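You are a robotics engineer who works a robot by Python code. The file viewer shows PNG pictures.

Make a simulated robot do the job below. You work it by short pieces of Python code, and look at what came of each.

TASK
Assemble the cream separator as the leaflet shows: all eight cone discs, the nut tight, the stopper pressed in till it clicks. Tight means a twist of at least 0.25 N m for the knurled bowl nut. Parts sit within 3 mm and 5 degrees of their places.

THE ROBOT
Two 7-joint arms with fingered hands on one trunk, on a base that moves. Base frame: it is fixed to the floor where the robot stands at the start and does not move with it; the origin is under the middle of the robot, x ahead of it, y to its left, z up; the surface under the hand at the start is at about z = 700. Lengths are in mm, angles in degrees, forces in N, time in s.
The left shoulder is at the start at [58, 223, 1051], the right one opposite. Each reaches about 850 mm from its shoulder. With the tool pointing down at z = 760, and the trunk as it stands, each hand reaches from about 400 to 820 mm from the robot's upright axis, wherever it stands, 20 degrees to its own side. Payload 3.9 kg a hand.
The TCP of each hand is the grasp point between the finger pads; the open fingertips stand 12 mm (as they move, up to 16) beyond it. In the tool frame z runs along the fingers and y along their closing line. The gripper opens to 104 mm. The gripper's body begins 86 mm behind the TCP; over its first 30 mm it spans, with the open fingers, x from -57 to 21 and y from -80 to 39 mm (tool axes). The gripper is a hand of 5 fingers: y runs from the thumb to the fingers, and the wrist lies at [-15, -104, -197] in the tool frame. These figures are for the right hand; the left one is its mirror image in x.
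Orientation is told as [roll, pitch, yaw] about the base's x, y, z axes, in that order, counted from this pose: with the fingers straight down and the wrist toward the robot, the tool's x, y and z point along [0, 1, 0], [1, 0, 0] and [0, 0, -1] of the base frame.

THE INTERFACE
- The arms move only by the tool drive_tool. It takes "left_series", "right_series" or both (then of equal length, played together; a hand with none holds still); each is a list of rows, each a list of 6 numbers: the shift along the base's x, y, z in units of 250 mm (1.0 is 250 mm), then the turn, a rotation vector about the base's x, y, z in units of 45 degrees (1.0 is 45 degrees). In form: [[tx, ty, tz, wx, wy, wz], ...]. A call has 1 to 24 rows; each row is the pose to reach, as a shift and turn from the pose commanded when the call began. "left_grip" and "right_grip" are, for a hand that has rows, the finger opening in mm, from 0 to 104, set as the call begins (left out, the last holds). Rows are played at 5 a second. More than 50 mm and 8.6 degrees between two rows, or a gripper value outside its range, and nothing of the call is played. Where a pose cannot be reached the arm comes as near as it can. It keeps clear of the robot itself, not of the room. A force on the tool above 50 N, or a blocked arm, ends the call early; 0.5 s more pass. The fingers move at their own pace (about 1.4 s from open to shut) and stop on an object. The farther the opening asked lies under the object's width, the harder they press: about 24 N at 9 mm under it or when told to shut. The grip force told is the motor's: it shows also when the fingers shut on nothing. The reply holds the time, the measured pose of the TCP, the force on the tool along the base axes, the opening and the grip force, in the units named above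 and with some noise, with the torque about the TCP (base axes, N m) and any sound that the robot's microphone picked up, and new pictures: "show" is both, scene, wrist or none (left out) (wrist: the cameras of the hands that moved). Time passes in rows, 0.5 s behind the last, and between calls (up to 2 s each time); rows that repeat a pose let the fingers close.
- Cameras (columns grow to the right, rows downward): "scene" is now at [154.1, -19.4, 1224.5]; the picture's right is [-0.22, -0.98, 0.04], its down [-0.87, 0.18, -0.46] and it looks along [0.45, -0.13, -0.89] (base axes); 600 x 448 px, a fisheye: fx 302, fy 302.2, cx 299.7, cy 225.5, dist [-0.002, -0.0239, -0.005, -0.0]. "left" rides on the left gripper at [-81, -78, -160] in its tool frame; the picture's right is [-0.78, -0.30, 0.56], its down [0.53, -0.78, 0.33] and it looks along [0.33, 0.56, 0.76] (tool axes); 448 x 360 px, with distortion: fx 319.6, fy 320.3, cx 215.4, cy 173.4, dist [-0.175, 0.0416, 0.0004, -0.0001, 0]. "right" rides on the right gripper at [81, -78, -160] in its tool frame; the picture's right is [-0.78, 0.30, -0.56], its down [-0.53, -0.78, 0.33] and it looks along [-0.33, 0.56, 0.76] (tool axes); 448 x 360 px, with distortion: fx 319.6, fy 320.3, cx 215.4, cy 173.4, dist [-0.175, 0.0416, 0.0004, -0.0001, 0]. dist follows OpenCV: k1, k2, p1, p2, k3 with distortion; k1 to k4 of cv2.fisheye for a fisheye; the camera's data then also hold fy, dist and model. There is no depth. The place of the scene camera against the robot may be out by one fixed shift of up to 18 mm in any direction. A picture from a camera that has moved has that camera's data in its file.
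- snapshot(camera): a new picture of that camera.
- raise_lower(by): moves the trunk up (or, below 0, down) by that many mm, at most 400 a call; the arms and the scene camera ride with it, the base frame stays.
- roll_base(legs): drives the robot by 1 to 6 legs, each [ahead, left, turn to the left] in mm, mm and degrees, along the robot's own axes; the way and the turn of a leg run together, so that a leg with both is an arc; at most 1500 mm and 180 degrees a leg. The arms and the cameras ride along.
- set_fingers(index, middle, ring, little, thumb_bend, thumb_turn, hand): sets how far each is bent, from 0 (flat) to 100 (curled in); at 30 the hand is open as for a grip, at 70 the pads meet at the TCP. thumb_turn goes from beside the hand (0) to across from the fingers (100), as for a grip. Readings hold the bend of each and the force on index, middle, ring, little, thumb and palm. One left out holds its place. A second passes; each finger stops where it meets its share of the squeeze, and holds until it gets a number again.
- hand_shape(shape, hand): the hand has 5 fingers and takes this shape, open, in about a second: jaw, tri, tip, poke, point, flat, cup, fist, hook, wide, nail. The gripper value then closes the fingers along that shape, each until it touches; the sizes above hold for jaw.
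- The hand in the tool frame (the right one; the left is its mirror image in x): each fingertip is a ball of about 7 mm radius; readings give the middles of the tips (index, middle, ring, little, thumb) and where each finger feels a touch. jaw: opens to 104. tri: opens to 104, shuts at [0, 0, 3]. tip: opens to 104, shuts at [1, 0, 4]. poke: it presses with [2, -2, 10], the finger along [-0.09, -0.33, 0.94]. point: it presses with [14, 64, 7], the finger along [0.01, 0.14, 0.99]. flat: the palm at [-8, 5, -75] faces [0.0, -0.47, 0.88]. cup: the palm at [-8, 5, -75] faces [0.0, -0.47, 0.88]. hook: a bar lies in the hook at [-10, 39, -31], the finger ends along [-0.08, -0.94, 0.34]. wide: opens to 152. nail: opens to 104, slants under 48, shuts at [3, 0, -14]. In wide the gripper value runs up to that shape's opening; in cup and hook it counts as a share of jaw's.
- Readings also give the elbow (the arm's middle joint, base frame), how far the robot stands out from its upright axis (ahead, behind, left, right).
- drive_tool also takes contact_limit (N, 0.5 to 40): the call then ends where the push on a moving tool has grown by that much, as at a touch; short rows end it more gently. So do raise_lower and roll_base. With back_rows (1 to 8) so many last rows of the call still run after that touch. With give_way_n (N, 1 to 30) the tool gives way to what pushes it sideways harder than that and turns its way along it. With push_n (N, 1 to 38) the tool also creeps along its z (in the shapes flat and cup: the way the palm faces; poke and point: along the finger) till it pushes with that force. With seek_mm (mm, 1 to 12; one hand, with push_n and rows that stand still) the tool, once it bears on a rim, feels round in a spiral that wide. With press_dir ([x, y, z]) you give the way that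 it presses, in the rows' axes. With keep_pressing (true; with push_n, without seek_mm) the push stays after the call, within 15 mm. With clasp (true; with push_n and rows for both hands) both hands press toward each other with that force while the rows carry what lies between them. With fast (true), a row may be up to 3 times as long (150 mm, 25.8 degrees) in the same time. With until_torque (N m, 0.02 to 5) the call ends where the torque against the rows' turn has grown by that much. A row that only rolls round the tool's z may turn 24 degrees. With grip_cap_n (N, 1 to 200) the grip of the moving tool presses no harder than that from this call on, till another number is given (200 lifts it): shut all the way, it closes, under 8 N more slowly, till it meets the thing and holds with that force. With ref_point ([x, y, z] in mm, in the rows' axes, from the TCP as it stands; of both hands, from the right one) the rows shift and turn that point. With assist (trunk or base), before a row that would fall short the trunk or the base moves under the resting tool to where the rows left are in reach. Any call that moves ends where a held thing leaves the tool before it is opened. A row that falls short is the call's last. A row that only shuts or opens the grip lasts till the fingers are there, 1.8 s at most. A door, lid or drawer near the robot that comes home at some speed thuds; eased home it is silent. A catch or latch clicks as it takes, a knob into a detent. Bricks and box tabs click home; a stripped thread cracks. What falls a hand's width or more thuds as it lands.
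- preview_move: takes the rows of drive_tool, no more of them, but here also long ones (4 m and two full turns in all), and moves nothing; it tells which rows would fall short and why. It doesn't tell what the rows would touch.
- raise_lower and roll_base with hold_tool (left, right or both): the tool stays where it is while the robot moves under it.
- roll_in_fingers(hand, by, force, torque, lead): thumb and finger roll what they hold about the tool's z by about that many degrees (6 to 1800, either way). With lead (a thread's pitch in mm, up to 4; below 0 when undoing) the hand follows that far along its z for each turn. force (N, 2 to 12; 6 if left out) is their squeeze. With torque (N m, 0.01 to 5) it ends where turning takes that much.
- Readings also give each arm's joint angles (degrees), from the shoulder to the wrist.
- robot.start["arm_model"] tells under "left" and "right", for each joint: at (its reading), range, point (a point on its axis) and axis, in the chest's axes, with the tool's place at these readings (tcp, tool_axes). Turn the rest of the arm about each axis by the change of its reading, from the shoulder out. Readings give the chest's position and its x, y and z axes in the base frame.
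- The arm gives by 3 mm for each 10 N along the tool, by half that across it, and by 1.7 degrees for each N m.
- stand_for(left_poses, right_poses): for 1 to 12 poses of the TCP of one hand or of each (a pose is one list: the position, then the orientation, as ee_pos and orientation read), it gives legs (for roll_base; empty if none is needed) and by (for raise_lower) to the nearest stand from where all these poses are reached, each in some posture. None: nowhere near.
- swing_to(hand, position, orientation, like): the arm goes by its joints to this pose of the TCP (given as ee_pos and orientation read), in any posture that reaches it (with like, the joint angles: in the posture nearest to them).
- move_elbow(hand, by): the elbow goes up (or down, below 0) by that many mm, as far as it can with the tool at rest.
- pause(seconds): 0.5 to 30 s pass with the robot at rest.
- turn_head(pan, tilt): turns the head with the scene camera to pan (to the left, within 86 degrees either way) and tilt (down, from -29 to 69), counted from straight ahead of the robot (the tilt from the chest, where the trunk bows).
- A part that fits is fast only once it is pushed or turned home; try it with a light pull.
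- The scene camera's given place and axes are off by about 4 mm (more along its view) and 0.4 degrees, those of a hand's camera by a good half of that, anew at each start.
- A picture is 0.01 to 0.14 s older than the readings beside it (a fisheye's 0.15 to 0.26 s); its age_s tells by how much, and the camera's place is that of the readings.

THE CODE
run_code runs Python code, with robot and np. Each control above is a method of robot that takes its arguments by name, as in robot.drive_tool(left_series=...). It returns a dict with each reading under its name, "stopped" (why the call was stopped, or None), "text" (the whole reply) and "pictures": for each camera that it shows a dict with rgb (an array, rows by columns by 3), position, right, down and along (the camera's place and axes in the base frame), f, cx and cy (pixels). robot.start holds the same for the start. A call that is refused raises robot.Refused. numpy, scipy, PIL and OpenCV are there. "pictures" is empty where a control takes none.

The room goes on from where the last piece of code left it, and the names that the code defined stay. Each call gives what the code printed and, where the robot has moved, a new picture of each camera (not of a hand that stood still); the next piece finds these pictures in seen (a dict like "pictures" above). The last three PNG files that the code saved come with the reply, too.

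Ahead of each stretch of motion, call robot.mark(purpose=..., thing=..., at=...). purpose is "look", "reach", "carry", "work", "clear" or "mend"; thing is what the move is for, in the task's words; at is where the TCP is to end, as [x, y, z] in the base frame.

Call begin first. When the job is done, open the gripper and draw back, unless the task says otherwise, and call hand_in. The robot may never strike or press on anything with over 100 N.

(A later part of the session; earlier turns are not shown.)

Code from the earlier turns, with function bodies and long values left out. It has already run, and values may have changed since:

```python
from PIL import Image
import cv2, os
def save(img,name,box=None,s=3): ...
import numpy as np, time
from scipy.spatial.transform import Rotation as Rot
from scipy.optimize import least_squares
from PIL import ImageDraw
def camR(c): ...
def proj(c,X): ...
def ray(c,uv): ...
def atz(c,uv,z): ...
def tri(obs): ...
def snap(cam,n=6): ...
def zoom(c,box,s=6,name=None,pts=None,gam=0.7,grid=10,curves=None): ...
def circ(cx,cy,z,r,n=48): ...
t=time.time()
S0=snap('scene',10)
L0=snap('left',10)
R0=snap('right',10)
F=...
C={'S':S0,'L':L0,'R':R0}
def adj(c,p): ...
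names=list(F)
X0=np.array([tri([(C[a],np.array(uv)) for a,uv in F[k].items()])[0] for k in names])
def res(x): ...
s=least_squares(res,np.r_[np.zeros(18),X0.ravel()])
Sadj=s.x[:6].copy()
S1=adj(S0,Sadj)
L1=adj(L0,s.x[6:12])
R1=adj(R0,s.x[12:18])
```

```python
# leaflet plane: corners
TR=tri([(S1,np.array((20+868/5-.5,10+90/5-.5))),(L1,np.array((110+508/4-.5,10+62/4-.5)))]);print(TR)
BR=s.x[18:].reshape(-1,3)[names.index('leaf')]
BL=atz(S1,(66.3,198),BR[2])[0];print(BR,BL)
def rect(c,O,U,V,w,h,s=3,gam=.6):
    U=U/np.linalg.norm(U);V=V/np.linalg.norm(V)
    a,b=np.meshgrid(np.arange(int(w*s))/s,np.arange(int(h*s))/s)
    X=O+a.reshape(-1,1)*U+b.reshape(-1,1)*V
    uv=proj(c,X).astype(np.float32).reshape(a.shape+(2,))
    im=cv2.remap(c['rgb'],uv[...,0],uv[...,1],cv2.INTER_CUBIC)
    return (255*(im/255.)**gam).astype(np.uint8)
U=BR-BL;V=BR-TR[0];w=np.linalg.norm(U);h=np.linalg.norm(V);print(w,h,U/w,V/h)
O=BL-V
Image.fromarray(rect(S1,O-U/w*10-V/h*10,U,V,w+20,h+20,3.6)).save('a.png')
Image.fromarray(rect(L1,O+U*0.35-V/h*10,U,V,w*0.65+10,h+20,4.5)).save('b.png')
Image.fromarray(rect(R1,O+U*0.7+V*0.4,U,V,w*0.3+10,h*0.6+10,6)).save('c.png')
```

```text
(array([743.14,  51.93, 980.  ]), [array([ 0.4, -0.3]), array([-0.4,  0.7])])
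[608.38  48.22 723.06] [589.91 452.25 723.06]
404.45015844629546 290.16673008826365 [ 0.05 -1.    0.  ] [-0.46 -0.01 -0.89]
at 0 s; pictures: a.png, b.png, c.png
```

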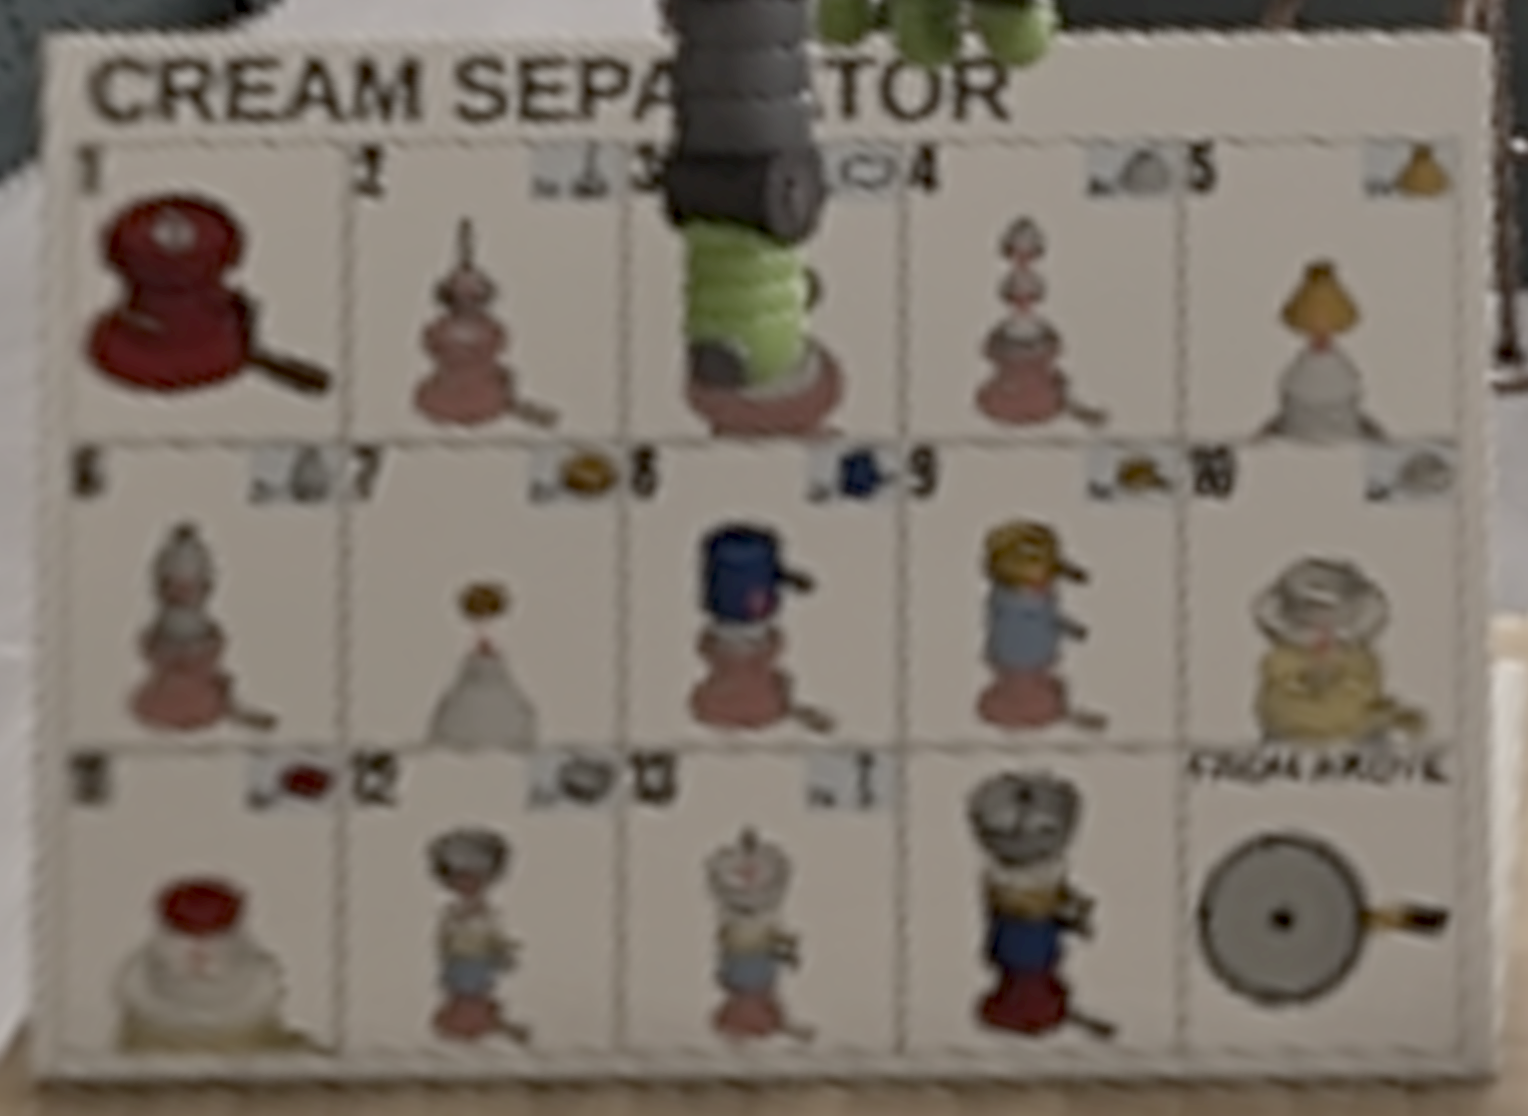

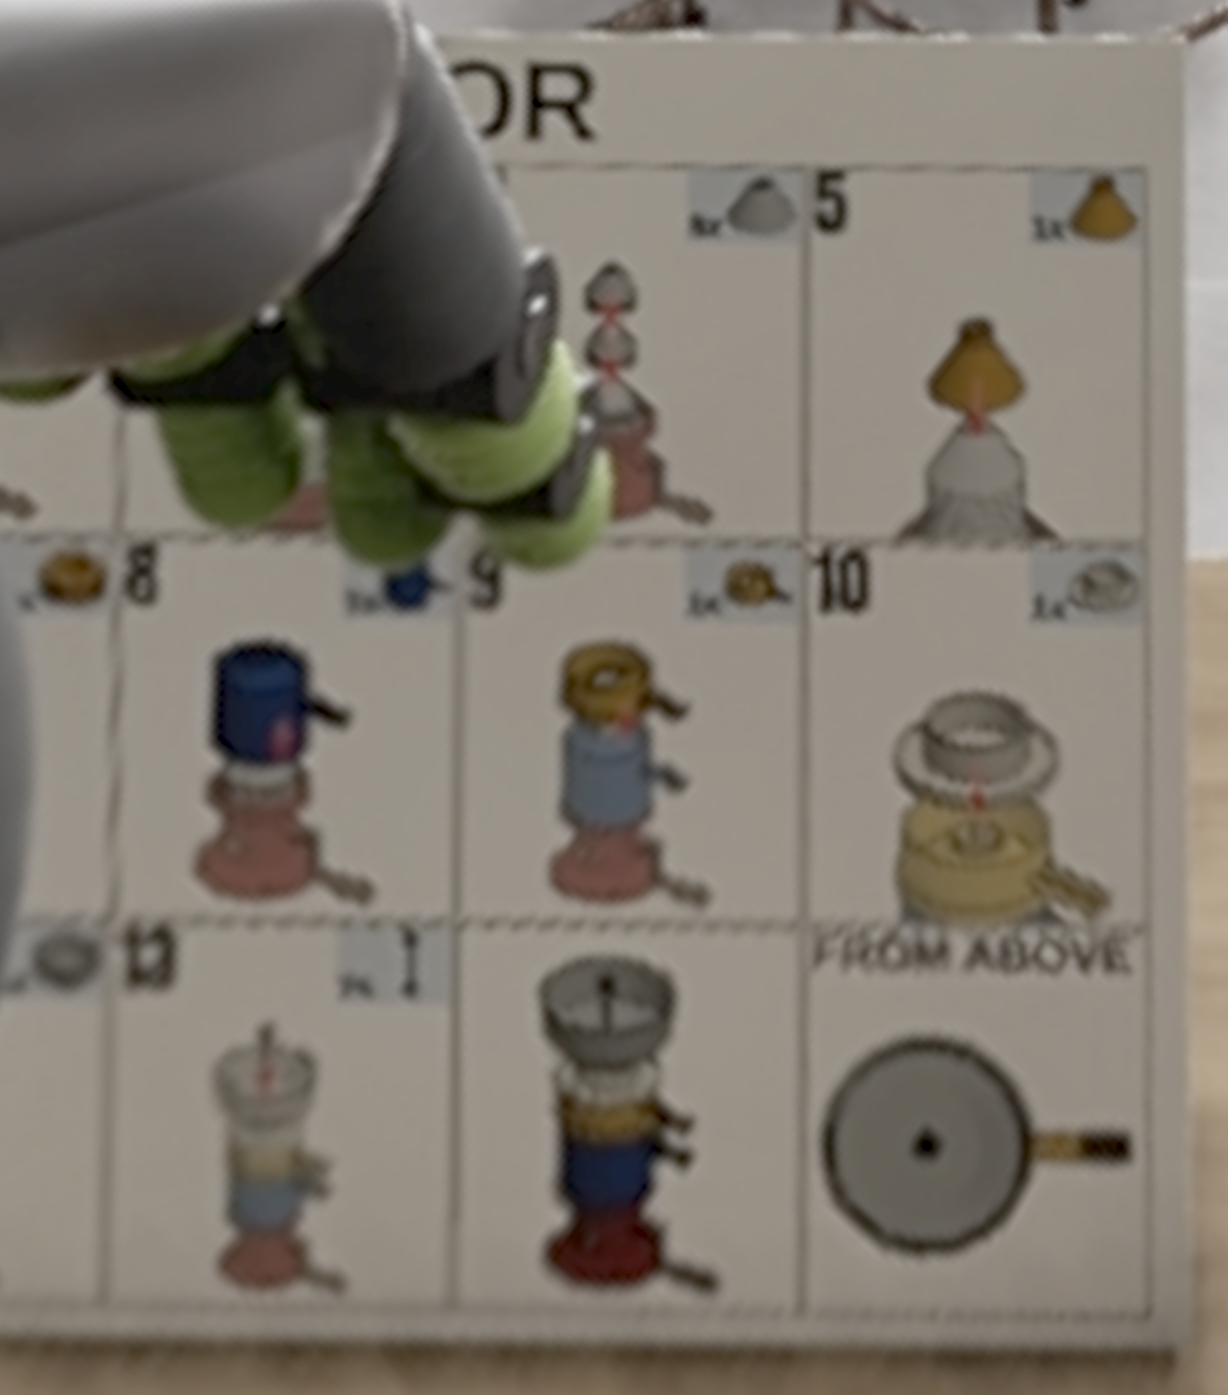

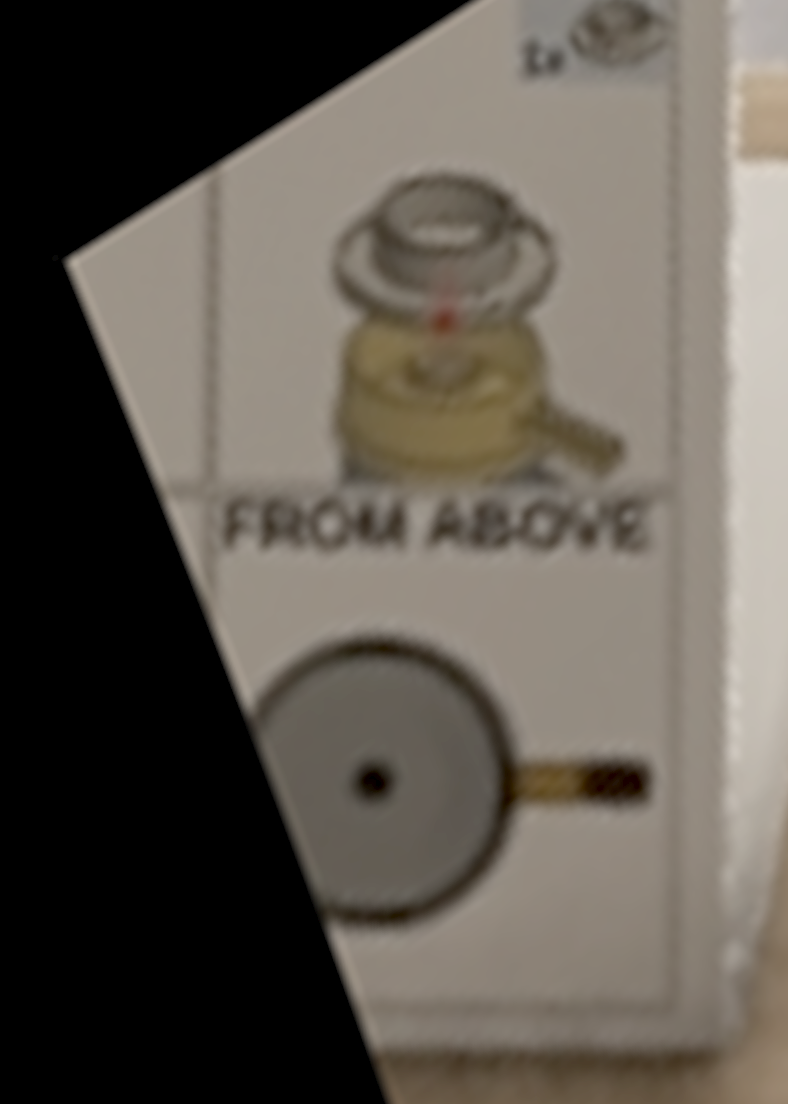

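```python
ZT=716.
def px(box,s,pts): return np.array(pts,float)/s+np.array(box[:2])-.5
def fitc(c,uv,z):
    P=atz(c,uv,z)[:,:2]; A=np.c_[2*P,np.ones(len(P))]; x=np.linalg.lstsq(A,(P**2).sum(1),rcond=None)[0]
    r=np.sqrt(x[2]+x[0]**2+x[1]**2); return np.round([x[0],x[1],z,r,np.std(np.linalg.norm(P-x[:2],axis=1))],1)
def zfor(c,uv,xy):
    r=ray(c,uv)[0]; p=c['position']; t=((np.array(xy)-p[:2])@r[:2])/(r[:2]@r[:2]); return p+t*r
bA=(50,170)
print('bowl flange',fitc(S1,px(bA,6,[(845,725),(880,825),(1000,885),(1120,830),(1172,710),(1120,605),(1020,560)]),ZT+4))
print('bowl cone base',fitc(S1,px(bA,6,[(893,740),(930,800),(1000,818),(1070,785),(1105,700),(1070,625)]),ZT+12))
bc=fitc(S1,px(bA,6,[(845,725),(880,825),(1000,885),(1120,830),(1172,710),(1120,605),(1020,560)]),ZT+4)
print('tube top',zfor(S1,px(bA,6,[(886,558)]),bc[:2]), 'cone top',zfor(S1,px(bA,6,[(968,662)]),bc[:2]))
holes=[(87,328),(356,201),(581,191),(132,612),(507,503),(339,889),(635,801)]
for h in holes: print('disc',atz(S1,px(bA,6,[h]),755))
print('disc7 base',fitc(S1,px(bA,6,[(583,850),(610,915),(680,945),(760,905),(793,820),(760,745),(690,718)]),ZT))
print('disc6 base',fitc(S1,px(bA,6,[(310,930),(345,1000),(400,1025),(465,985),(492,905),(465,830),(410,805)]),ZT))
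bL=(270,0)
print('disc3 base L',fitc(L1,px(bL,4,[(46,1150),(70,1215),(132,1243),(195,1215),(219,1150),(190,1080),(130,1056),(70,1085)]),ZT))
print('disc3 top L',fitc(L1,px(bL,4,[(60,1147),(94,1112),(127,1147),(94,1183)]),755),fitc(L1,px(bL,4,[(73,1145),(94,1121),(115,1145),(94,1170)]),755))
print('disc8 base L',fitc(L1,px(bL,4,[(328,455),(355,505),(410,523),(470,497),(501,440),(480,395)]),ZT))
print('ring L',fitc(L1,px(bL,4,[(346,1140),(390,1243),(495,1283),(600,1240),(637,1145),(590,1035),(490,996),(385,1040)]),738),fitc(L1,px(bL,4,[(366,1140),(403,1228),(495,1262),(585,1225),(616,1145),(578,1050),(490,1017),(400,1055)]),738))
print('hood top',fitc(L1,px(bL,4,[(490,518),(552,463),(615,518),(552,573)]),831),fitc(L1,px(bL,4,[(522,517),(551,491),(581,517),(551,543)]),831))
bR=(0,60)
print('hood base',fitc(R1,px(bR,4,[(159,325),(180,390),(255,425),(325,402)]),ZT))
print('red rim',fitc(R1,px(bR,4,[(180,440),(310,490),(372,620),(330,745),(190,810),(40,755),(35,510)]),850))
print('plate',fitc(R1,px(bR,4,[(116,627),(184,561),(252,627),(184,690)]),844))
print('nut',fitc(R1,px(bR,4,[(596,408),(631,371),(666,408),(631,446)]),736),fitc(R1,px(bR,4,[(617,407),(632,391),(647,407),(632,424)]),736))
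print('float',fitc(R1,px(bR,4,[(462,527),(540,450),(617,527),(540,607)]),730))
print('chamber flange',fitc(R1,px(bR,4,[(647,690),(755,561),(893,720),(785,843),(690,790),(680,600)]),738))
print('chamber rim',fitc(R1,px(bR,4,[(723,680),(795,594),(888,695),(815,784)]),771))
bB=(330,65)
print('blue base',fitc(S1,px(bB,6,[(446,975),(475,1080),(555,1155),(640,1182),(700,1165)]),ZT))
for z in (840,850,860): print('blue rim',fitc(S1,px(bB,6,[(570,800),(610,705),(700,675),(850,745),(930,910),(880,1020),(800,1047),(650,965)]),z))
for z in (760,770,780): print('yellow rim',fitc(S1,px(bB,6,[(785,615),(850,547),(960,585),(1055,740),(1020,812),(970,823),(860,770)]),z))
for z in (780,800,820): print('tank rim',fitc(S1,px(bB,6,[(526,170),(600,108),(750,140),(870,240),(912,330),(820,395),(680,345),(570,260)]),z))
print('topdisc',fitc(S1,px(bB,6,[(325,155),(350,192),(420,215),(466,195)]),ZT))
print('table corners',atz(S1,[(56,357),(530,240),(250,340),(430,77),(210,100)],ZT))
```

```text
bowl flange [309.5  71.3 720.   49.2   0.5]
bowl cone base [310.4  72.  728.   32.6   0.4]
tube top [309.92  70.57 849.68] cone top [310.3   69.89 770.85]
disc [[489.94 412.39 755.  ]]
disc [[515.69 286.98 755.  ]]
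disc [[498.38 194.32 755.  ]]
disc [[373.96 370.85 755.  ]]
disc [[389.18 216.84 755.  ]]
disc [[274.39 279.46 755.  ]]
disc [[290.41 175.74 755.  ]]
disc7 base [291.3 176.3 716.   35.3   0.5]
disc6 base [275.7 281.3 716.   35.8   0.6]
disc3 base L [499.5 194.3 716.   35.6   0.2]
disc3 top L [498.8 195.1 755.   12.8   0.1] [499.3 194.6 755.    8.5   0.3]
disc8 base L [693.7 -47.2 716.   35.3   0.5]
ring L [443.7  72.5 738.   47.2   0.5] [443.4  72.3 738.   40.5   0.6]
hood top [580.8 -45.  831.   18.3   0.1] [580.9 -44.9 831.    8.7   0.1]
hood base [579.8 -42.4 716.   41.3   0.2]
red rim [424.2 -88.9 850.   56.9   0.6]
plate [423.8 -88.5 844.   20.2   0.1]
nut [ 645.3 -203.3  736.    19.2    0.5] [ 645.8 -203.4  736.     8.4    0.3]
float [ 569.7 -193.2  730.    37.3    0.1]
chamber flange [ 554.2 -329.1  738.    66.9    1. ]
chamber rim [ 551.4 -326.9  771.    43.6    0.1]
blue base [ 336.3 -359.7  716.    62.1    0.4]
blue rim [ 327.7 -348.2  840.    60.6    0.6]
blue rim [ 323.  -339.7  850.    59.     0.6]
blue rim [ 318.4 -331.2  860.    57.5    0.6]
yellow rim [ 423.1 -537.9  760.    66.2    1. ]
yellow rim [ 417.1 -526.8  770.    64.8    0.9]
yellow rim [ 411.2 -515.7  780.    63.3    0.9]
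tank rim [ 654.2 -565.3  780.    98.5    1.5]
tank rim [ 631.4 -540.8  800.    94.1    1.5]
tank rim [ 608.6 -516.4  820.    89.6    1.4]
topdisc [ 779.2 -466.8  716.    36.4    0.6]
table corners [[ 207.3   454.01  716.  ]
 [ 256.52 -644.08  716.  ]
 [ 212.5    28.7   716.  ]
 [ 869.57 -647.23  716.  ]
 [ 828.78   57.87  716.  ]]
at 0 s; pictures: none, as the robot has not moved
```

```python
AM=robot.start['arm_model']
RB=np.array([[0,1,0],[1,0,0],[0,0,-1.]]).T   # columns: tool axes at zero orientation
def Rtool(o): return Rot.from_euler('xyz',o,degrees=True).as_matrix()@RB
def ori(R): return Rot.from_matrix(R@RB.T).as_euler('xyz',degrees=True)
last=dict(robot.start)
def chest(r=None):
    r=r or last; return np.array(r['chest position'],float),np.array(r['chest axes'],float).T
def fk(h,q,ch=None,full=False):
    m=AM[h]; R=np.eye(3);t=np.zeros(3);pts=[]
    for i in range(7):
        a=np.array(m['axis'][i]);a/=np.linalg.norm(a);p=np.array(m['point'][i])
        pts.append(R@p+t)
        Ri=Rot.from_rotvec(a*np.radians(q[i]-m['at'][i])).as_matrix()
        t=R@(p-Ri@p)+t; R=R@Ri
    cp,cR=ch or chest()
    P=cp+cR@(R@np.array(m['tcp'])+t); Rt=cR@R@np.array(m['tool_axes']).T
    if full: return P,Rt,[cp+cR@p for p in pts]
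    return P,Rt
def ik(h,P,R,q0=None,ch=None):
    rg=np.array(AM[h]['range']);q0=np.array(q0 if q0 is not None else last[h+'_joint angles'],float)
    q0=np.clip(q0,rg[:,0]+.5,rg[:,1]-.5)
    mid=rg.mean(1);half=(rg[:,1]-rg[:,0])/2
    def f(q):
        p,r=fk(h,q,ch); return np.r_[p-P,np.degrees(Rot.from_matrix(r@R.T).as_rotvec())*3,0.3*((q-mid)/half)**3,(q-q0)*0.001]
    s=least_squares(f,q0,bounds=(rg[:,0],rg[:,1]),max_nfev=80)
    return s.x,np.linalg.norm(s.fun[:3]),np.linalg.norm(s.fun[3:6])/3
for h in('left','right'):
    p,R=fk(h,last[h+'_joint angles']);print(p,ori(R),last[h+'_ee_pos'])
for nm,P in [('base',(310,71,820)),('sep',(424,-88,990)),('seplow',(424,-88,880)),('d7',(290,176,732)),('d6',(275,280,732)),('d1',(490,412,732)),('d8',(690,-46,732)),('hood',(580,-45,800)),('ring',(443,72,740))]:
    for yaw in (0,-30,-60,-90):
        q,e,a=ik('left',np.array(P),Rtool([0,0,yaw])); print(nm,yaw,q.round(0),round(e,1),round(a,1),fk('left',q,full=True)[2][3].round(0))
```

```text
[ 485.57  126.32 1059.01] [ 0.06 -0.08  0.01] [488.2, 126.3, 1058.0]
[ 395.25 -180.21 1097.77] [ 0.05 -0.   -0.06] [397.3, -181.3, 1096.9]
base 0 [ 114.   19. -109.  144.   61.  -93.  127.] 12.4 4.9 [ 364.  312. 1124.]
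base -30 [  49.   24.  -47.  144.   40. -115.   46.] 17.7 6.9 [262. 344. 824.]
base -60 [ 43.  33. -37. 144.  58. -96.  16.] 4.6 1.9 [224. 393. 825.]
base -90 [ 73.  51. -69. 136.  85. -65. -10.] 0.0 0.0 [259. 465. 959.]
sep 0 [130.   4. -93. 104.  83. -88. 100.] 0.0 0.0 [ 340.  228. 1218.]
sep -30 [120.  13. -85. 109.  78. -79.  70.] 0.0 0.0 [ 360.  279. 1165.]
sep -60 [110.  17. -76. 105.  85. -72.  32.] 0.0 0.0 [ 370.  303. 1110.]
sep -90 [103.  15. -69.  95. 101. -74.  -8.] 0.0 0.0 [ 377.  292. 1077.]
seplow 0 [117.   3. -99. 110.  68. -87. 109.] 0.0 0.0 [ 372.  218. 1143.]
seplow -30 [106.  13. -91. 114.  60. -77.  76.] 0.0 0.0 [ 379.  278. 1084.]
seplow -60 [ 94.  18. -79. 111.  68. -69.  33.] 0.0 0.0 [ 373.  308. 1021.]
seplow -90 [ 89.  17. -73. 100.  89. -69. -10.] 0.0 0.0 [ 372.  302. 1000.]
d7 0 [  15.   31.  -34.  144.    9. -110.   45.] 35.6 9.9 [101. 382. 766.]
d7 -30 [  2.  50. -15. 144.  43. -75.  18.] 21.9 7.1 [ 47. 470. 835.]
d7 -60 [ 36.  77. -56. 144.  55. -47.   7.] 0.1 0.0 [109. 538. 973.]
d7 -90 [ 48.  72. -61. 134.  87. -54. -39.] 0.0 0.0 [137. 530. 965.]
d6 0 [-36. 133. -20. 144. -25. -42. 150.] 29.1 9.6 [ 227.  465. 1192.]
d6 -30 [  5. 107. -44. 144.   9. -21.  71.] 6.9 2.6 [  78.  540. 1133.]
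d6 -60 [ 49. 100. -75. 138.  88. -26. -31.] 0.0 0.0 [  38.  549. 1082.]
d6 -90 [ 52.  92. -70. 129. 110. -48. -70.] 0.0 0.0 [  67.  551. 1050.]
d1 0 [ 46.  79. -52. 108.  55. -46.  37.] 0.0 0.0 [113. 542. 995.]
d1 -30 [ 31.  73. -29.  97.  86. -50. -20.] 0.0 0.0 [111. 534. 960.]
d1 -60 [ 45.  68. -38.  82. 104. -67. -62.] 0.0 0.0 [149. 522. 950.]
d1 -90 [ 63.  61. -55.  67. 111. -86. -92.] 0.0 0.0 [204. 502. 958.]
d8 0 [ 83.  -4. -80.  44.  40. -62.  56.] 0.0 0.0 [369. 179. 959.]
d8 -30 [ 81.   0. -74.  44.  57. -51.  15.] 0.0 0.0 [370. 207. 952.]
d8 -60 [ 84.  -9. -61.  16.  82. -55. -46.] 0.0 0.0 [369. 154. 974.]
d8 -90 [ 88. -11. -78.   7. 112. -63. -82.] 19.0 7.7 [369. 142. 988.]
hood 0 [ 92.  10. -90.  85.  46. -80.  79.] 0.0 0.0 [ 381.  258. 1008.]
hood -30 [ 85.  16. -79.  86.  51. -67.  42.] 0.0 0.0 [369. 294. 973.]
hood -60 [ 82.  16. -72.  78.  72. -62.  -3.] 0.0 0.0 [364. 296. 959.]
hood -90 [ 83.  10. -68.  61.  92. -72. -47.] 0.0 0.0 [372. 261. 964.]
ring 0 [ 81.  34. -93. 124.  32. -89.  92.] 0.0 0.0 [325. 389. 958.]
ring -30 [ 67.  42. -77. 123.  37. -71.  51.] 0.0 0.0 [277. 428. 918.]
ring -60 [ 63.  44. -67. 116.  61. -61.   6.] 0.0 0.0 [262. 436. 906.]
ring -90 [ 66.  40. -66. 104.  87. -65. -36.] 0.0 0.0 [280. 421. 912.]
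at 0 s; pictures: none, as the robot has not moved
```

```python
from scipy.spatial.transform import Slerp
CMD={h:(np.array(last[h+'_ee_pos'],float),Rtool([0,0,0])) for h in('left','right')}
LOG=[]
def upd(r):
    for k,v in r.items():
        if k!='pictures': last[k]=v
    LOG.append({k:v for k,v in r.items() if k not in('pictures',)}); return r
def meas(h): return np.array(last[h+'_ee_pos'],float),Rtool(last[h+'_orientation'])
def resync(h): CMD[h]=meas(h)
def show(h,extra=()):
    print(h,'t',last['time'],'pos',last[h+'_ee_pos'],'ori',last[h+'_orientation'],'F',last[h+'_force'],'T',last[h+'_wrist_torque'],'w',last[h+'_grip_width'],'gf',last[h+'_finger_force'],'ff',last[h+'_finger forces'],'| stopped:',last.get('stopped'))
    for k in extra: print('   ',k,last.get(h+'_'+k,last.get(k)))
    for ln in last['text'].split('\n'):
        key=ln.split(':')[0]
        if not (key.startswith('left_') or key.startswith('right_') or key in('time','trunk travel left (down, up)','robot x, y, heading','stands out','chest position','chest axes','head pan, tilt')) or 'touch' in key: print('   >',ln)
def asR(o): 
    o=np.array(o,float); return o if o.shape==(3,3) else Rtool(o)
def path(h,wps,step=40,astep=7.5,n=None,blend=25,ease=True):
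    """wps: list of (pos, ori or None). returns list of absolute (P,R) rows with rounded corners"""
    P=[CMD[h][0]];R=[CMD[h][1]]
    for p,o in wps:
        P.append(np.array(p,float) if p is not None else P[-1]); R.append(asR(o) if o is not None else R[-1])
    cost=[max(np.linalg.norm(P[i+1]-P[i])/step,np.degrees(Rot.from_matrix(R[i+1]@R[i].T).magnitude())/astep,1e-4) for i in range(len(P)-1)]
    T=np.r_[0,np.cumsum(cost)]; sl=Slerp(T,Rot.from_matrix(np.array(R)))
    N=n or max(1,int(np.ceil(T[-1]+(1.0 if ease and T[-1]>1.5 else 0))))
    u=np.arange(1,N+1)/N
    if ease and N>2:
        w=np.ones(N); w[0]=w[-1]=0.5
        u=np.cumsum(w)/w.sum()
    out=[]
    for t in np.minimum(u*T[-1],T[-1]):
        d=min(blend/step,t,T[-1]-t); ts=np.linspace(t-d,t+d,9)
        out.append((np.array([np.interp(ts,T,np.array(P)[:,k]).mean() for k in range(3)]),sl(t).as_matrix()))
    return out
def torows(h,poses):
    p0,R0_=CMD[h]
    return [list(map(float,np.r_[(p-p0)/250,np.degrees(Rot.from_matrix(R@R0_.T).as_rotvec())/45])) for p,R in poses]
def prev(h,wps,**k):
    r=robot.preview_move(**{h+'_series':torows(h,path(h,wps,**k))}); print(r['text'][:900]); return r
def drive(poses,grip=None,quiet=False,**kw):
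    a={}
    for h,ps in poses.items():
        a[h+'_series']=torows(h,ps)
        if grip and grip.get(h) is not None: a[h+'_grip']=float(grip[h])
    r=upd(robot.drive_tool(**a,**kw))
    for h,ps in poses.items():
        CMD[h]=ps[-1]
        if r['stopped'] or 'push_n' in kw or 'give_way_n' in kw or np.linalg.norm(meas(h)[0]-ps[-1][0])>6: resync(h)
        if not quiet: show(h)
    return r
def move(h,wps,grip=None,step=40,astep=7.5,n=None,blend=25,hold=0,ease=True,**kw):
    ps=path(h,wps,step,astep,n,blend,ease); ps+= [ps[-1]]*hold
    return drive({h:ps},{h:grip},**kw)
def grip(h,w,rows=1,**kw): return drive({h:[CMD[h]]*rows},{h:w},**kw)
r=prev('left',[((310,71,905),(0,0,-80))])
r=prev('left',[((310,71,905),(0,0,-80)),((310,71,795),None)])
print(r.keys())
```

```text
every row is in reach
left fingertips at the last pose, as now bent (base frame): [[313.0, 12.0, 903.0], [330.0, 14.0, 902.0], [347.0, 16.0, 906.0], [361.0, 22.0, 925.0], [298.0, 129.0, 904.0]]
every row is in reach
left fingertips at the last pose, as now bent (base frame): [[313.0, 12.0, 793.0], [330.0, 14.0, 792.0], [347.0, 16.0, 796.0], [361.0, 22.0, 815.0], [298.0, 129.0, 794.0]]
dict_keys(['stopped', 'text', 'every row is in reach', 'left fingertips at the last pose, as now bent (base frame)', 'pictures'])
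at 0 s; pictures: scene
```

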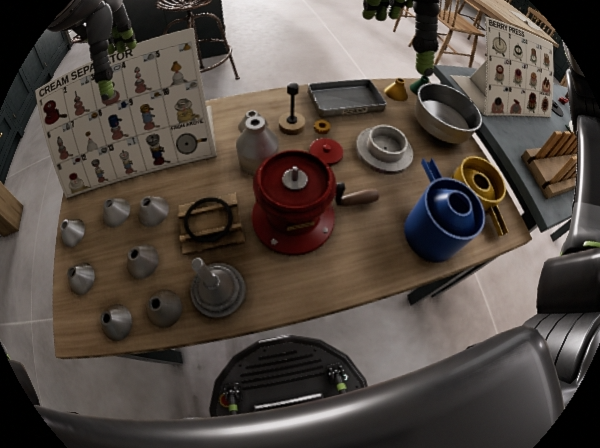

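```python
robot.mark(purpose='reach',thing='bowl base',at=[310,71,795])
upd(robot.hand_shape(shape='tri',hand='left')); show('left',['fingertips'])
move('left',[((310,71,900),(0,0,-80))],grip=60)
show('left',['fingertips','joint angles','chest position'])
PIC={'S0':S0,'L0':L0,'R0':R0}
PIC['L2']=snap('left',4);PIC['S2']=snap('scene',4)
zoom(PIC['L2'],(0,0,448,360),3,'a.png',grid=20)
```

```text
left t 0.9 pos [488.3, 126.1, 1058.0] ori [0.0, 0.1, -0.1] F [-0.6, -0.8, -0.2] T [-0.03, -0.02, 0.0] w 101.6 gf 0.1 ff [0.0, 0.0, 0.1, 0.1, 0.0, 0.1] | stopped: None
    fingertips [[-9.9, 57.9, 3.9], [9.1, 58.6, 4.2], [25.1, -8.0, -50.8], [36.6, -7.9, -56.1], [0.0, -58.7, 1.6]]
left t 4.5 pos [310.1, 71.1, 900.2] ori [0.1, 0.2, -79.8] F [-0.6, 0.2, -0.7] T [0.01, -0.02, -0.02] w 59.6 gf 0.2 ff [0.2, 0.0, 0.1, 0.0, 0.0, 0.0] | stopped: None
   > left joints allow a turn about the tool's z of: [200.0, -10.0]
left t 4.5 pos [310.1, 71.1, 900.2] ori [0.1, 0.2, -79.8] F [-0.6, 0.2, -0.7] T [0.01, -0.02, -0.02] w 59.6 gf 0.2 ff [0.2, 0.0, 0.1, 0.0, 0.0, 0.0] | stopped: None
    fingertips [[-9.0, 37.6, 3.3], [9.0, 37.4, 3.9], [25.2, -6.3, -56.4], [36.4, -8.6, -62.3], [-0.3, -38.0, 3.6]]
    joint angles [75.2, 45.7, -51.2, 139.7, 88.8, -79.7, 8.7]
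    chest position [20.4, -0.1, 1057.7]
   > left joints allow a turn about the tool's z of: [200.0, -10.0]
at 4 s; pictures: scene, left, a.png
```

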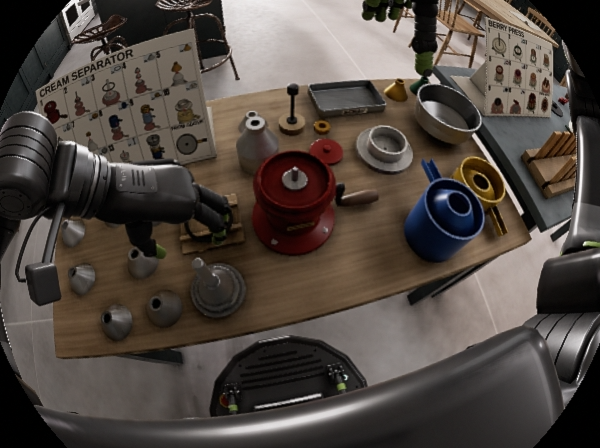

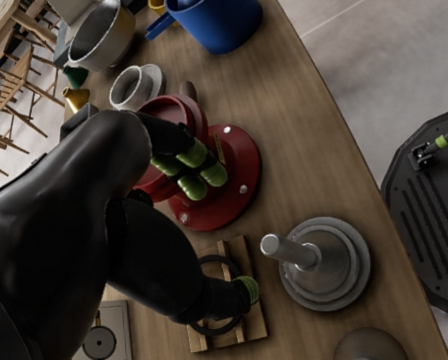

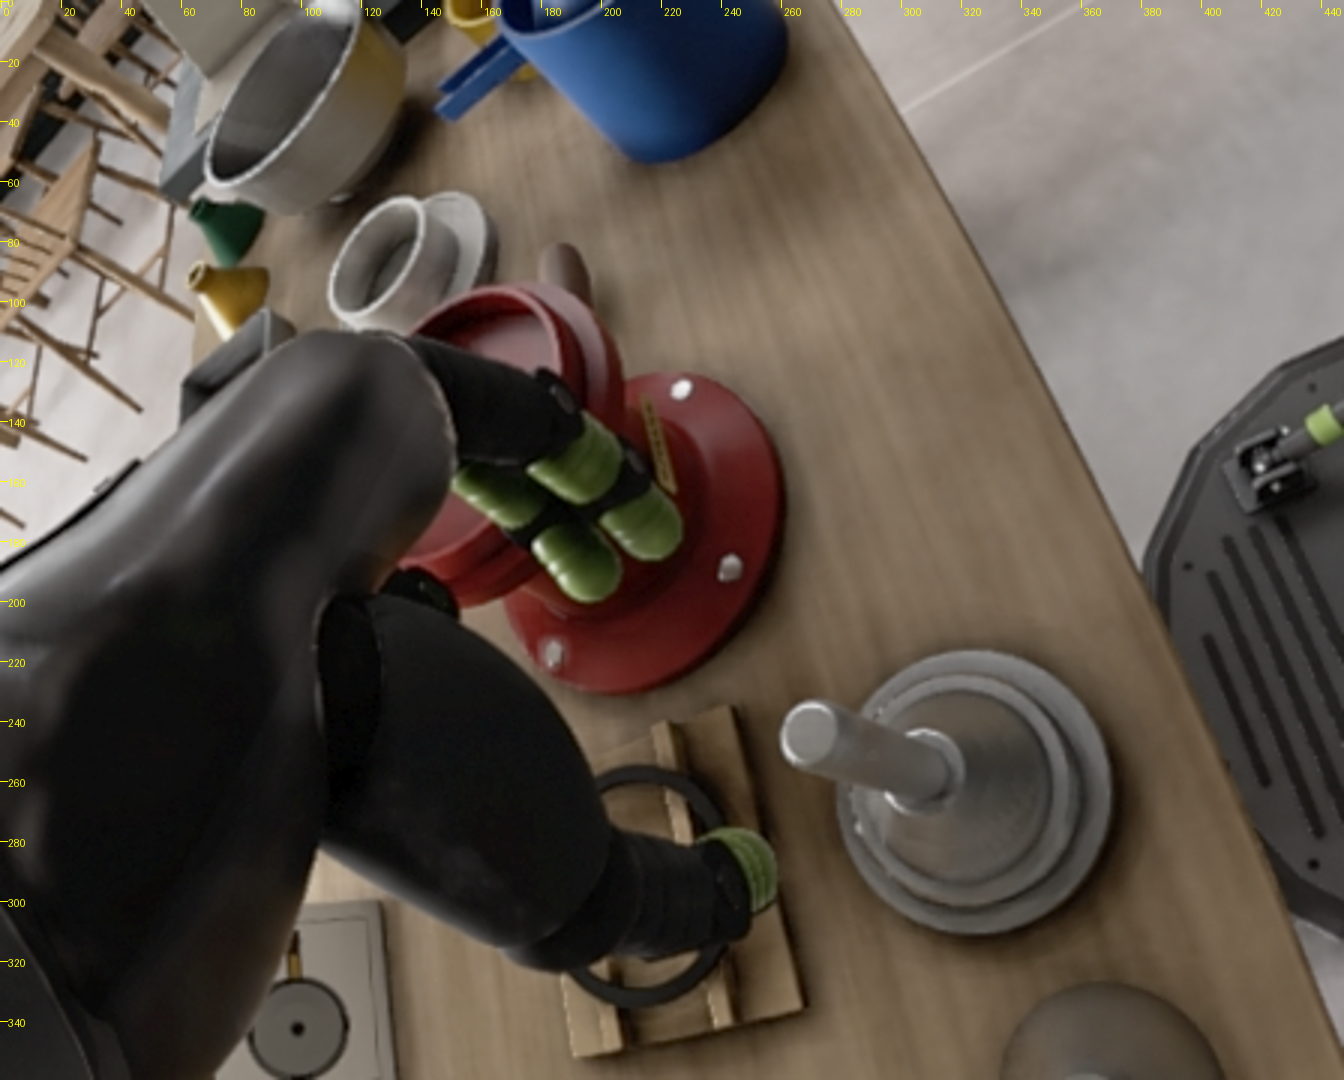

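```python
zoom(PIC['L2'],(250,205,385,325),9,'a.png')
zoom(PIC['L2'],(50,0,270,130),6,'b.png')
zoom(PIC['L2'],(160,110,280,360),5,'c.png')
```

```text
at 4 s; pictures: a.png, b.png, c.png
```

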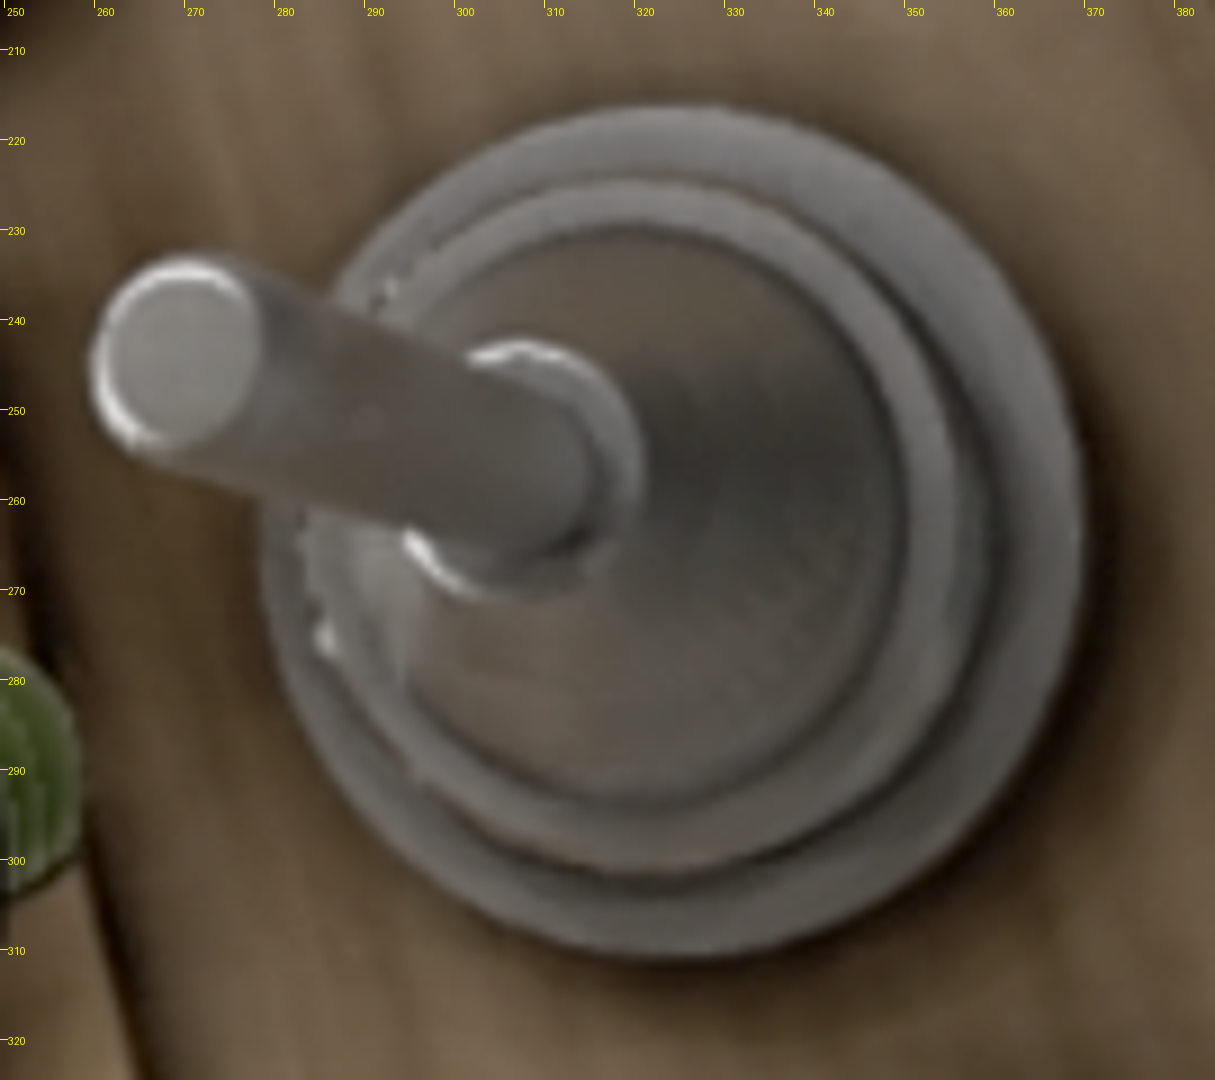

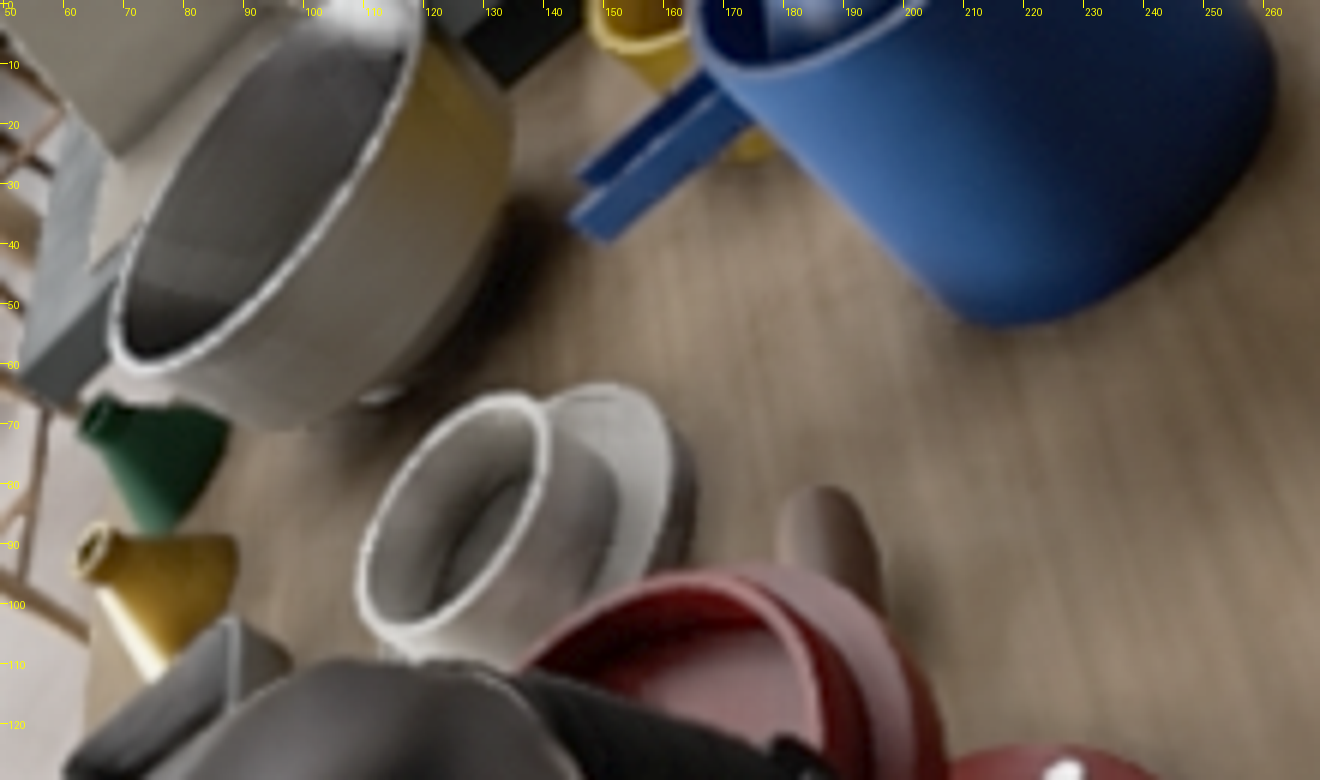

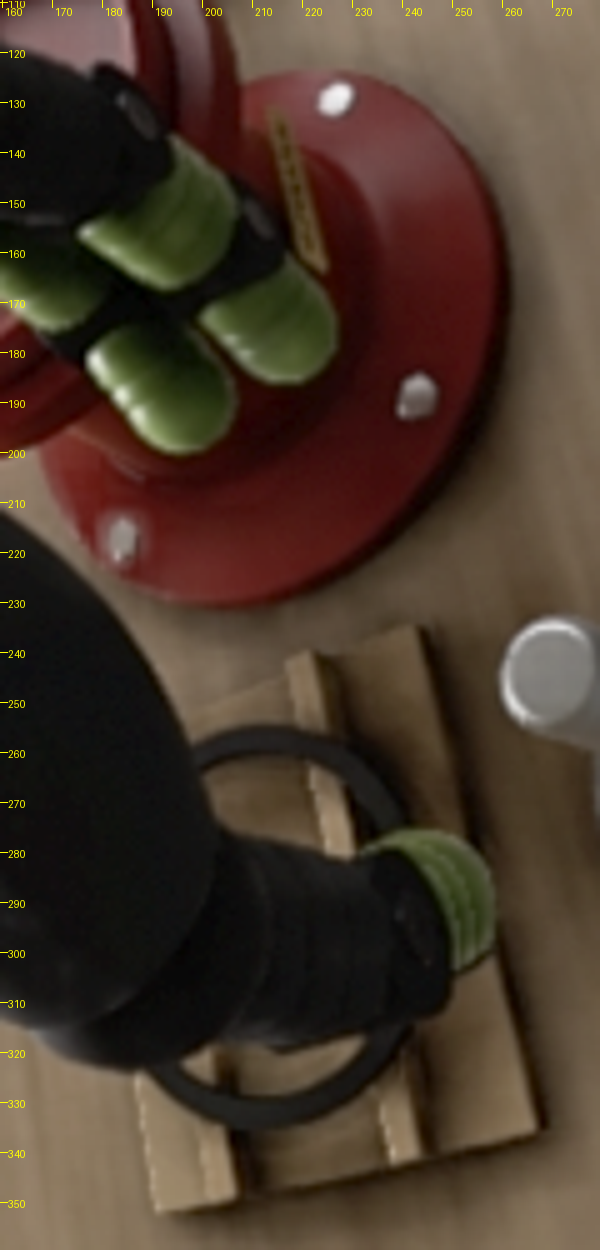

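```python
OBS={k:{a+'0':uv for a,uv in v.items()} for k,v in F.items()}
def add(k,**kw): OBS.setdefault(k,{}).update(kw)
add('tubetop',L2=(269.2,243.6),S0=(197.2,262.5))
add('flange',L2=(323.9,263.6),S0=(217.5,289.8))
add('bolt',L2=(226.7,129.3)); add('bolt2',L2=(242.9,188.7),S0=(273.6,241.4))
add('standc2',L2=(268.1,335.7)); add('standc3',L2=(190.9,352.3),L0=(336.5,271.25),S0=(178.3,204.7))
add('standc4',L2=(243.1,234.7),S0=(244.2,241.5))
add('chambrim',L2=(125.3,86.2)); add('topdisc',L2=(65,91),S0=(399.7,80.3))
add('dot',L2=(98.5,342.2),L0=(305.25,182.5),R0=(8.25,63),S0=(186.1,143.1))
add('leaf',L2=(126.5,299.8))
MOUNT={a:np.zeros(6) for a in 'SLR'}
def cal(c,a,m=None):
    m=MOUNT[a] if m is None else m
    c=dict(c); R=camR(c); c['position']=np.array(c['position'])+R.T@m[:3]
    R2=Rot.from_rotvec(np.radians(m[3:])).as_matrix()@R
    c['right'],c['down'],c['along']=R2; return c
def cam(k): return cal(PIC[k],k[0])
PTS={}
def BA(verbose=True,extra=None):
    names=list(OBS); pics=sorted({p for v in OBS.values() for p in v})
    X0=np.array([tri([(cam(a),np.array(uv)) for a,uv in OBS[k].items()])[0] for k in names])
    idx={p:[j for j,k in enumerate(names) if p in OBS[k]] for p in pics}
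    uvs={p:np.array([OBS[names[j]][p] for j in idx[p]]) for p in pics}
    n=len(pics)
    def res(x,det=False):
        M=dict(zip('SLR',x[:18].reshape(3,6))); E=x[18:18+6*n].reshape(n,6); X=x[18+6*n:].reshape(-1,3); r=[];D={}
        for i,p in enumerate(pics):
            e=proj(cal(PIC[p],p[0],M[p[0]]+E[i]),X[idx[p]])-uvs[p]; D[p]=e
            r+=list((e/0.5).ravel())
        if det: return D
        r=np.array(r); r=np.sign(r)*np.sqrt(2*(np.sqrt(1+r*r/2)-1)*2)
        pr=np.r_[M['S'][:3]/10,M['S'][3:]/0.3,M['L'][:3]/1.8,M['L'][3:]/0.2,M['R'][:3]/1.8,M['R'][3:]/0.2,(E/np.array([.3,.3,.3,.04,.04,.04])).ravel()]
        ex=extra(dict(zip(names,X)),M) if extra else []
        return np.r_[r,pr,ex]
    s=least_squares(res,np.r_[np.concatenate([MOUNT[a] for a in 'SLR']),np.zeros(6*n),X0.ravel()])
    for i,a in enumerate('SLR'): MOUNT[a]=s.x[6*i:6*i+6].copy()
    cov=np.linalg.inv(s.jac.T@s.jac); sd=np.sqrt(np.diag(cov))
    for j,k in enumerate(names): PTS[k]=s.x[18+6*n+3*j:21+6*n+3*j].copy()
    if verbose:
        print(MOUNT,'cost',s.cost)
        for j,k in enumerate(names): print(k,PTS[k],sd[18+6*n+3*j:21+6*n+3*j])
        for p,e in res(s.x,True).items():
            for j,ee in zip(idx[p],e):
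                if np.linalg.norm(ee)>1.0: print('  resid',p,names[j],ee)
BA()
```

```text
{'S': array([ 4.17, 10.18, -5.07, -0.02,  0.01,  0.03]), 'L': array([-0.06,  1.72,  0.44,  0.09,  0.05, -0.14]), 'R': array([ 0.51,  0.59, -1.02, -0.01,  0.07,  0.12])} cost 16.01229378287935
hood [585.23 -44.61 819.57] [2.18 1.66 3.36]
disc8 [696.46 -45.21 747.42] [3.53 1.88 4.51]
stoptop [ 673.67 -137.43  831.89] [3.17 2.34 3.58]
stopbase [ 674.79 -137.8   730.49] [3.34 2.5  4.55]
nut [ 653.35 -208.02  720.15] [4.82 3.17 6.45]
float [ 574.53 -196.69  727.53] [3.47 2.89 5.64]
spindle [425.48 -89.5  859.17] [1.56 1.79 3.47]
plate [424.6  -89.6  831.78] [1.58 1.83 3.65]
leaf [614.09  50.42 708.51] [2.5  1.39 3.87]
standc [499.95  16.28 715.4 ] [1.78 1.5  4.47]
standc2 [386.39 134.96 709.55] [0.99 0.87 3.93]
disc3 [499.87 200.86 743.21] [1.69 1.37 4.41]
ring [441.81  74.57 726.64] [1.31 1.21 4.18]
chamb [ 558.45 -337.44  719.49] [3.74 4.46 6.32]
chambrim [ 557.75 -336.58  750.91] [2.43 3.74 3.66]
bolt [ 377.12 -140.52  722.32] [1.15 2.27 3.15]
yellowhole [ 411.94 -531.11  750.34] [2.57 6.84 6.25]
tubetop [304.66  72.64 845.6 ] [1.23 1.16 3.16]
flange [304.13  74.21 706.8 ] [1.24 1.24 4.64]
bolt2 [372.65 -42.12 721.9 ] [1.54 1.98 3.87]
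standc3 [495.67 138.7  712.65] [1.58 0.94 3.79]
standc4 [391.17  11.84 709.62] [1.82 1.65 4.3 ]
topdisc [ 765.22 -463.65  764.18] [6.89 7.   5.14]
dot [630.95 110.35 751.65] [2.33 1.15 3.46]
  resid L0 leaf [ 0.3  -1.85]
  resid S0 standc4 [-0.13 -1.22]
at 4 s; pictures: none, as the robot has not moved
```

```python
def tipsw(h,r=None):
    r=r or last; p=np.array(r[h+'_ee_pos']);R=Rtool(r[h+'_orientation']); return p+np.array(r[h+'_fingertips'])@R.T
def ball(c,X,r,n=24):
    v=X-c['position'];v/=np.linalg.norm(v);a=np.cross(v,[0,0,1.]);a/=np.linalg.norm(a);b=np.cross(v,a);t=np.linspace(0,2*np.pi,n,endpoint=False)
    return proj(c,X+r*(np.outer(np.cos(t),a)+np.outer(np.sin(t),b)))
T=tipsw('left')
c=cam('L2'); zoom(c,(170,140,290,320),6,'a.png',curves=[ball(c,x,7) for x in T])
c=cam('S2'); zoom(c,(130,170,250,280),9,'b.png',curves=[ball(c,x,7) for x in T])
c=cam('S2'); zoom(c,(350,0,450,100),9,'c.png',curves=[ball(c,x,7) for x in tipsw('right')])
c=cam('L2');b=(250,205)
print(fitc(c,px(b,9,[(91,362),(120,282),(190,256),(245,282),(264,345),(228,425),(160,455),(110,430)]),845.6))
for z in (704,707,710): print('flange',fitc(c,px(b,9,[(260,550),(330,295),(480,158),(670,104),(900,175),(1050,350),(1086,520),(1020,770),(860,915),(670,962),(450,895),(310,745)]),z))
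for z in (714,718,722): print('step',fitc(c,px(b,9,[(303,540),(450,240),(630,178),(840,260),(955,500),(900,750),(660,875),(440,790)]),z))
for z in (718,): print('cone base',fitc(c,px(b,9,[(470,280),(630,226),(800,290),(908,510),(840,720),(650,812),(480,760)]),z))
for z in (755,760,765): print('cone top',fitc(c,px(b,9,[(470,352),(525,338),(610,380),(645,470),(600,570),(520,602),(440,582),(405,540)]),z))
```

```text
[304.8  72.7 845.6   8.    0.3]
flange [306.5  71.8 704.   52.    0.2]
flange [305.7  72.4 707.   51.6   0.2]
flange [305.   72.9 710.   51.2   0.2]
step [307.3  72.2 714.   40.8   0.9]
step [306.3  72.9 718.   40.3   0.9]
step [305.3  73.6 722.   39.8   0.9]
cone base [306.2  72.4 718.   34.2   0.4]
cone top [306.5  71.3 755.   14.3   0.2]
cone top [305.   72.4 760.   14.    0.2]
cone top [303.5  73.4 765.   13.8   0.2]
at 4 s; pictures: a.png, b.png, c.png
```

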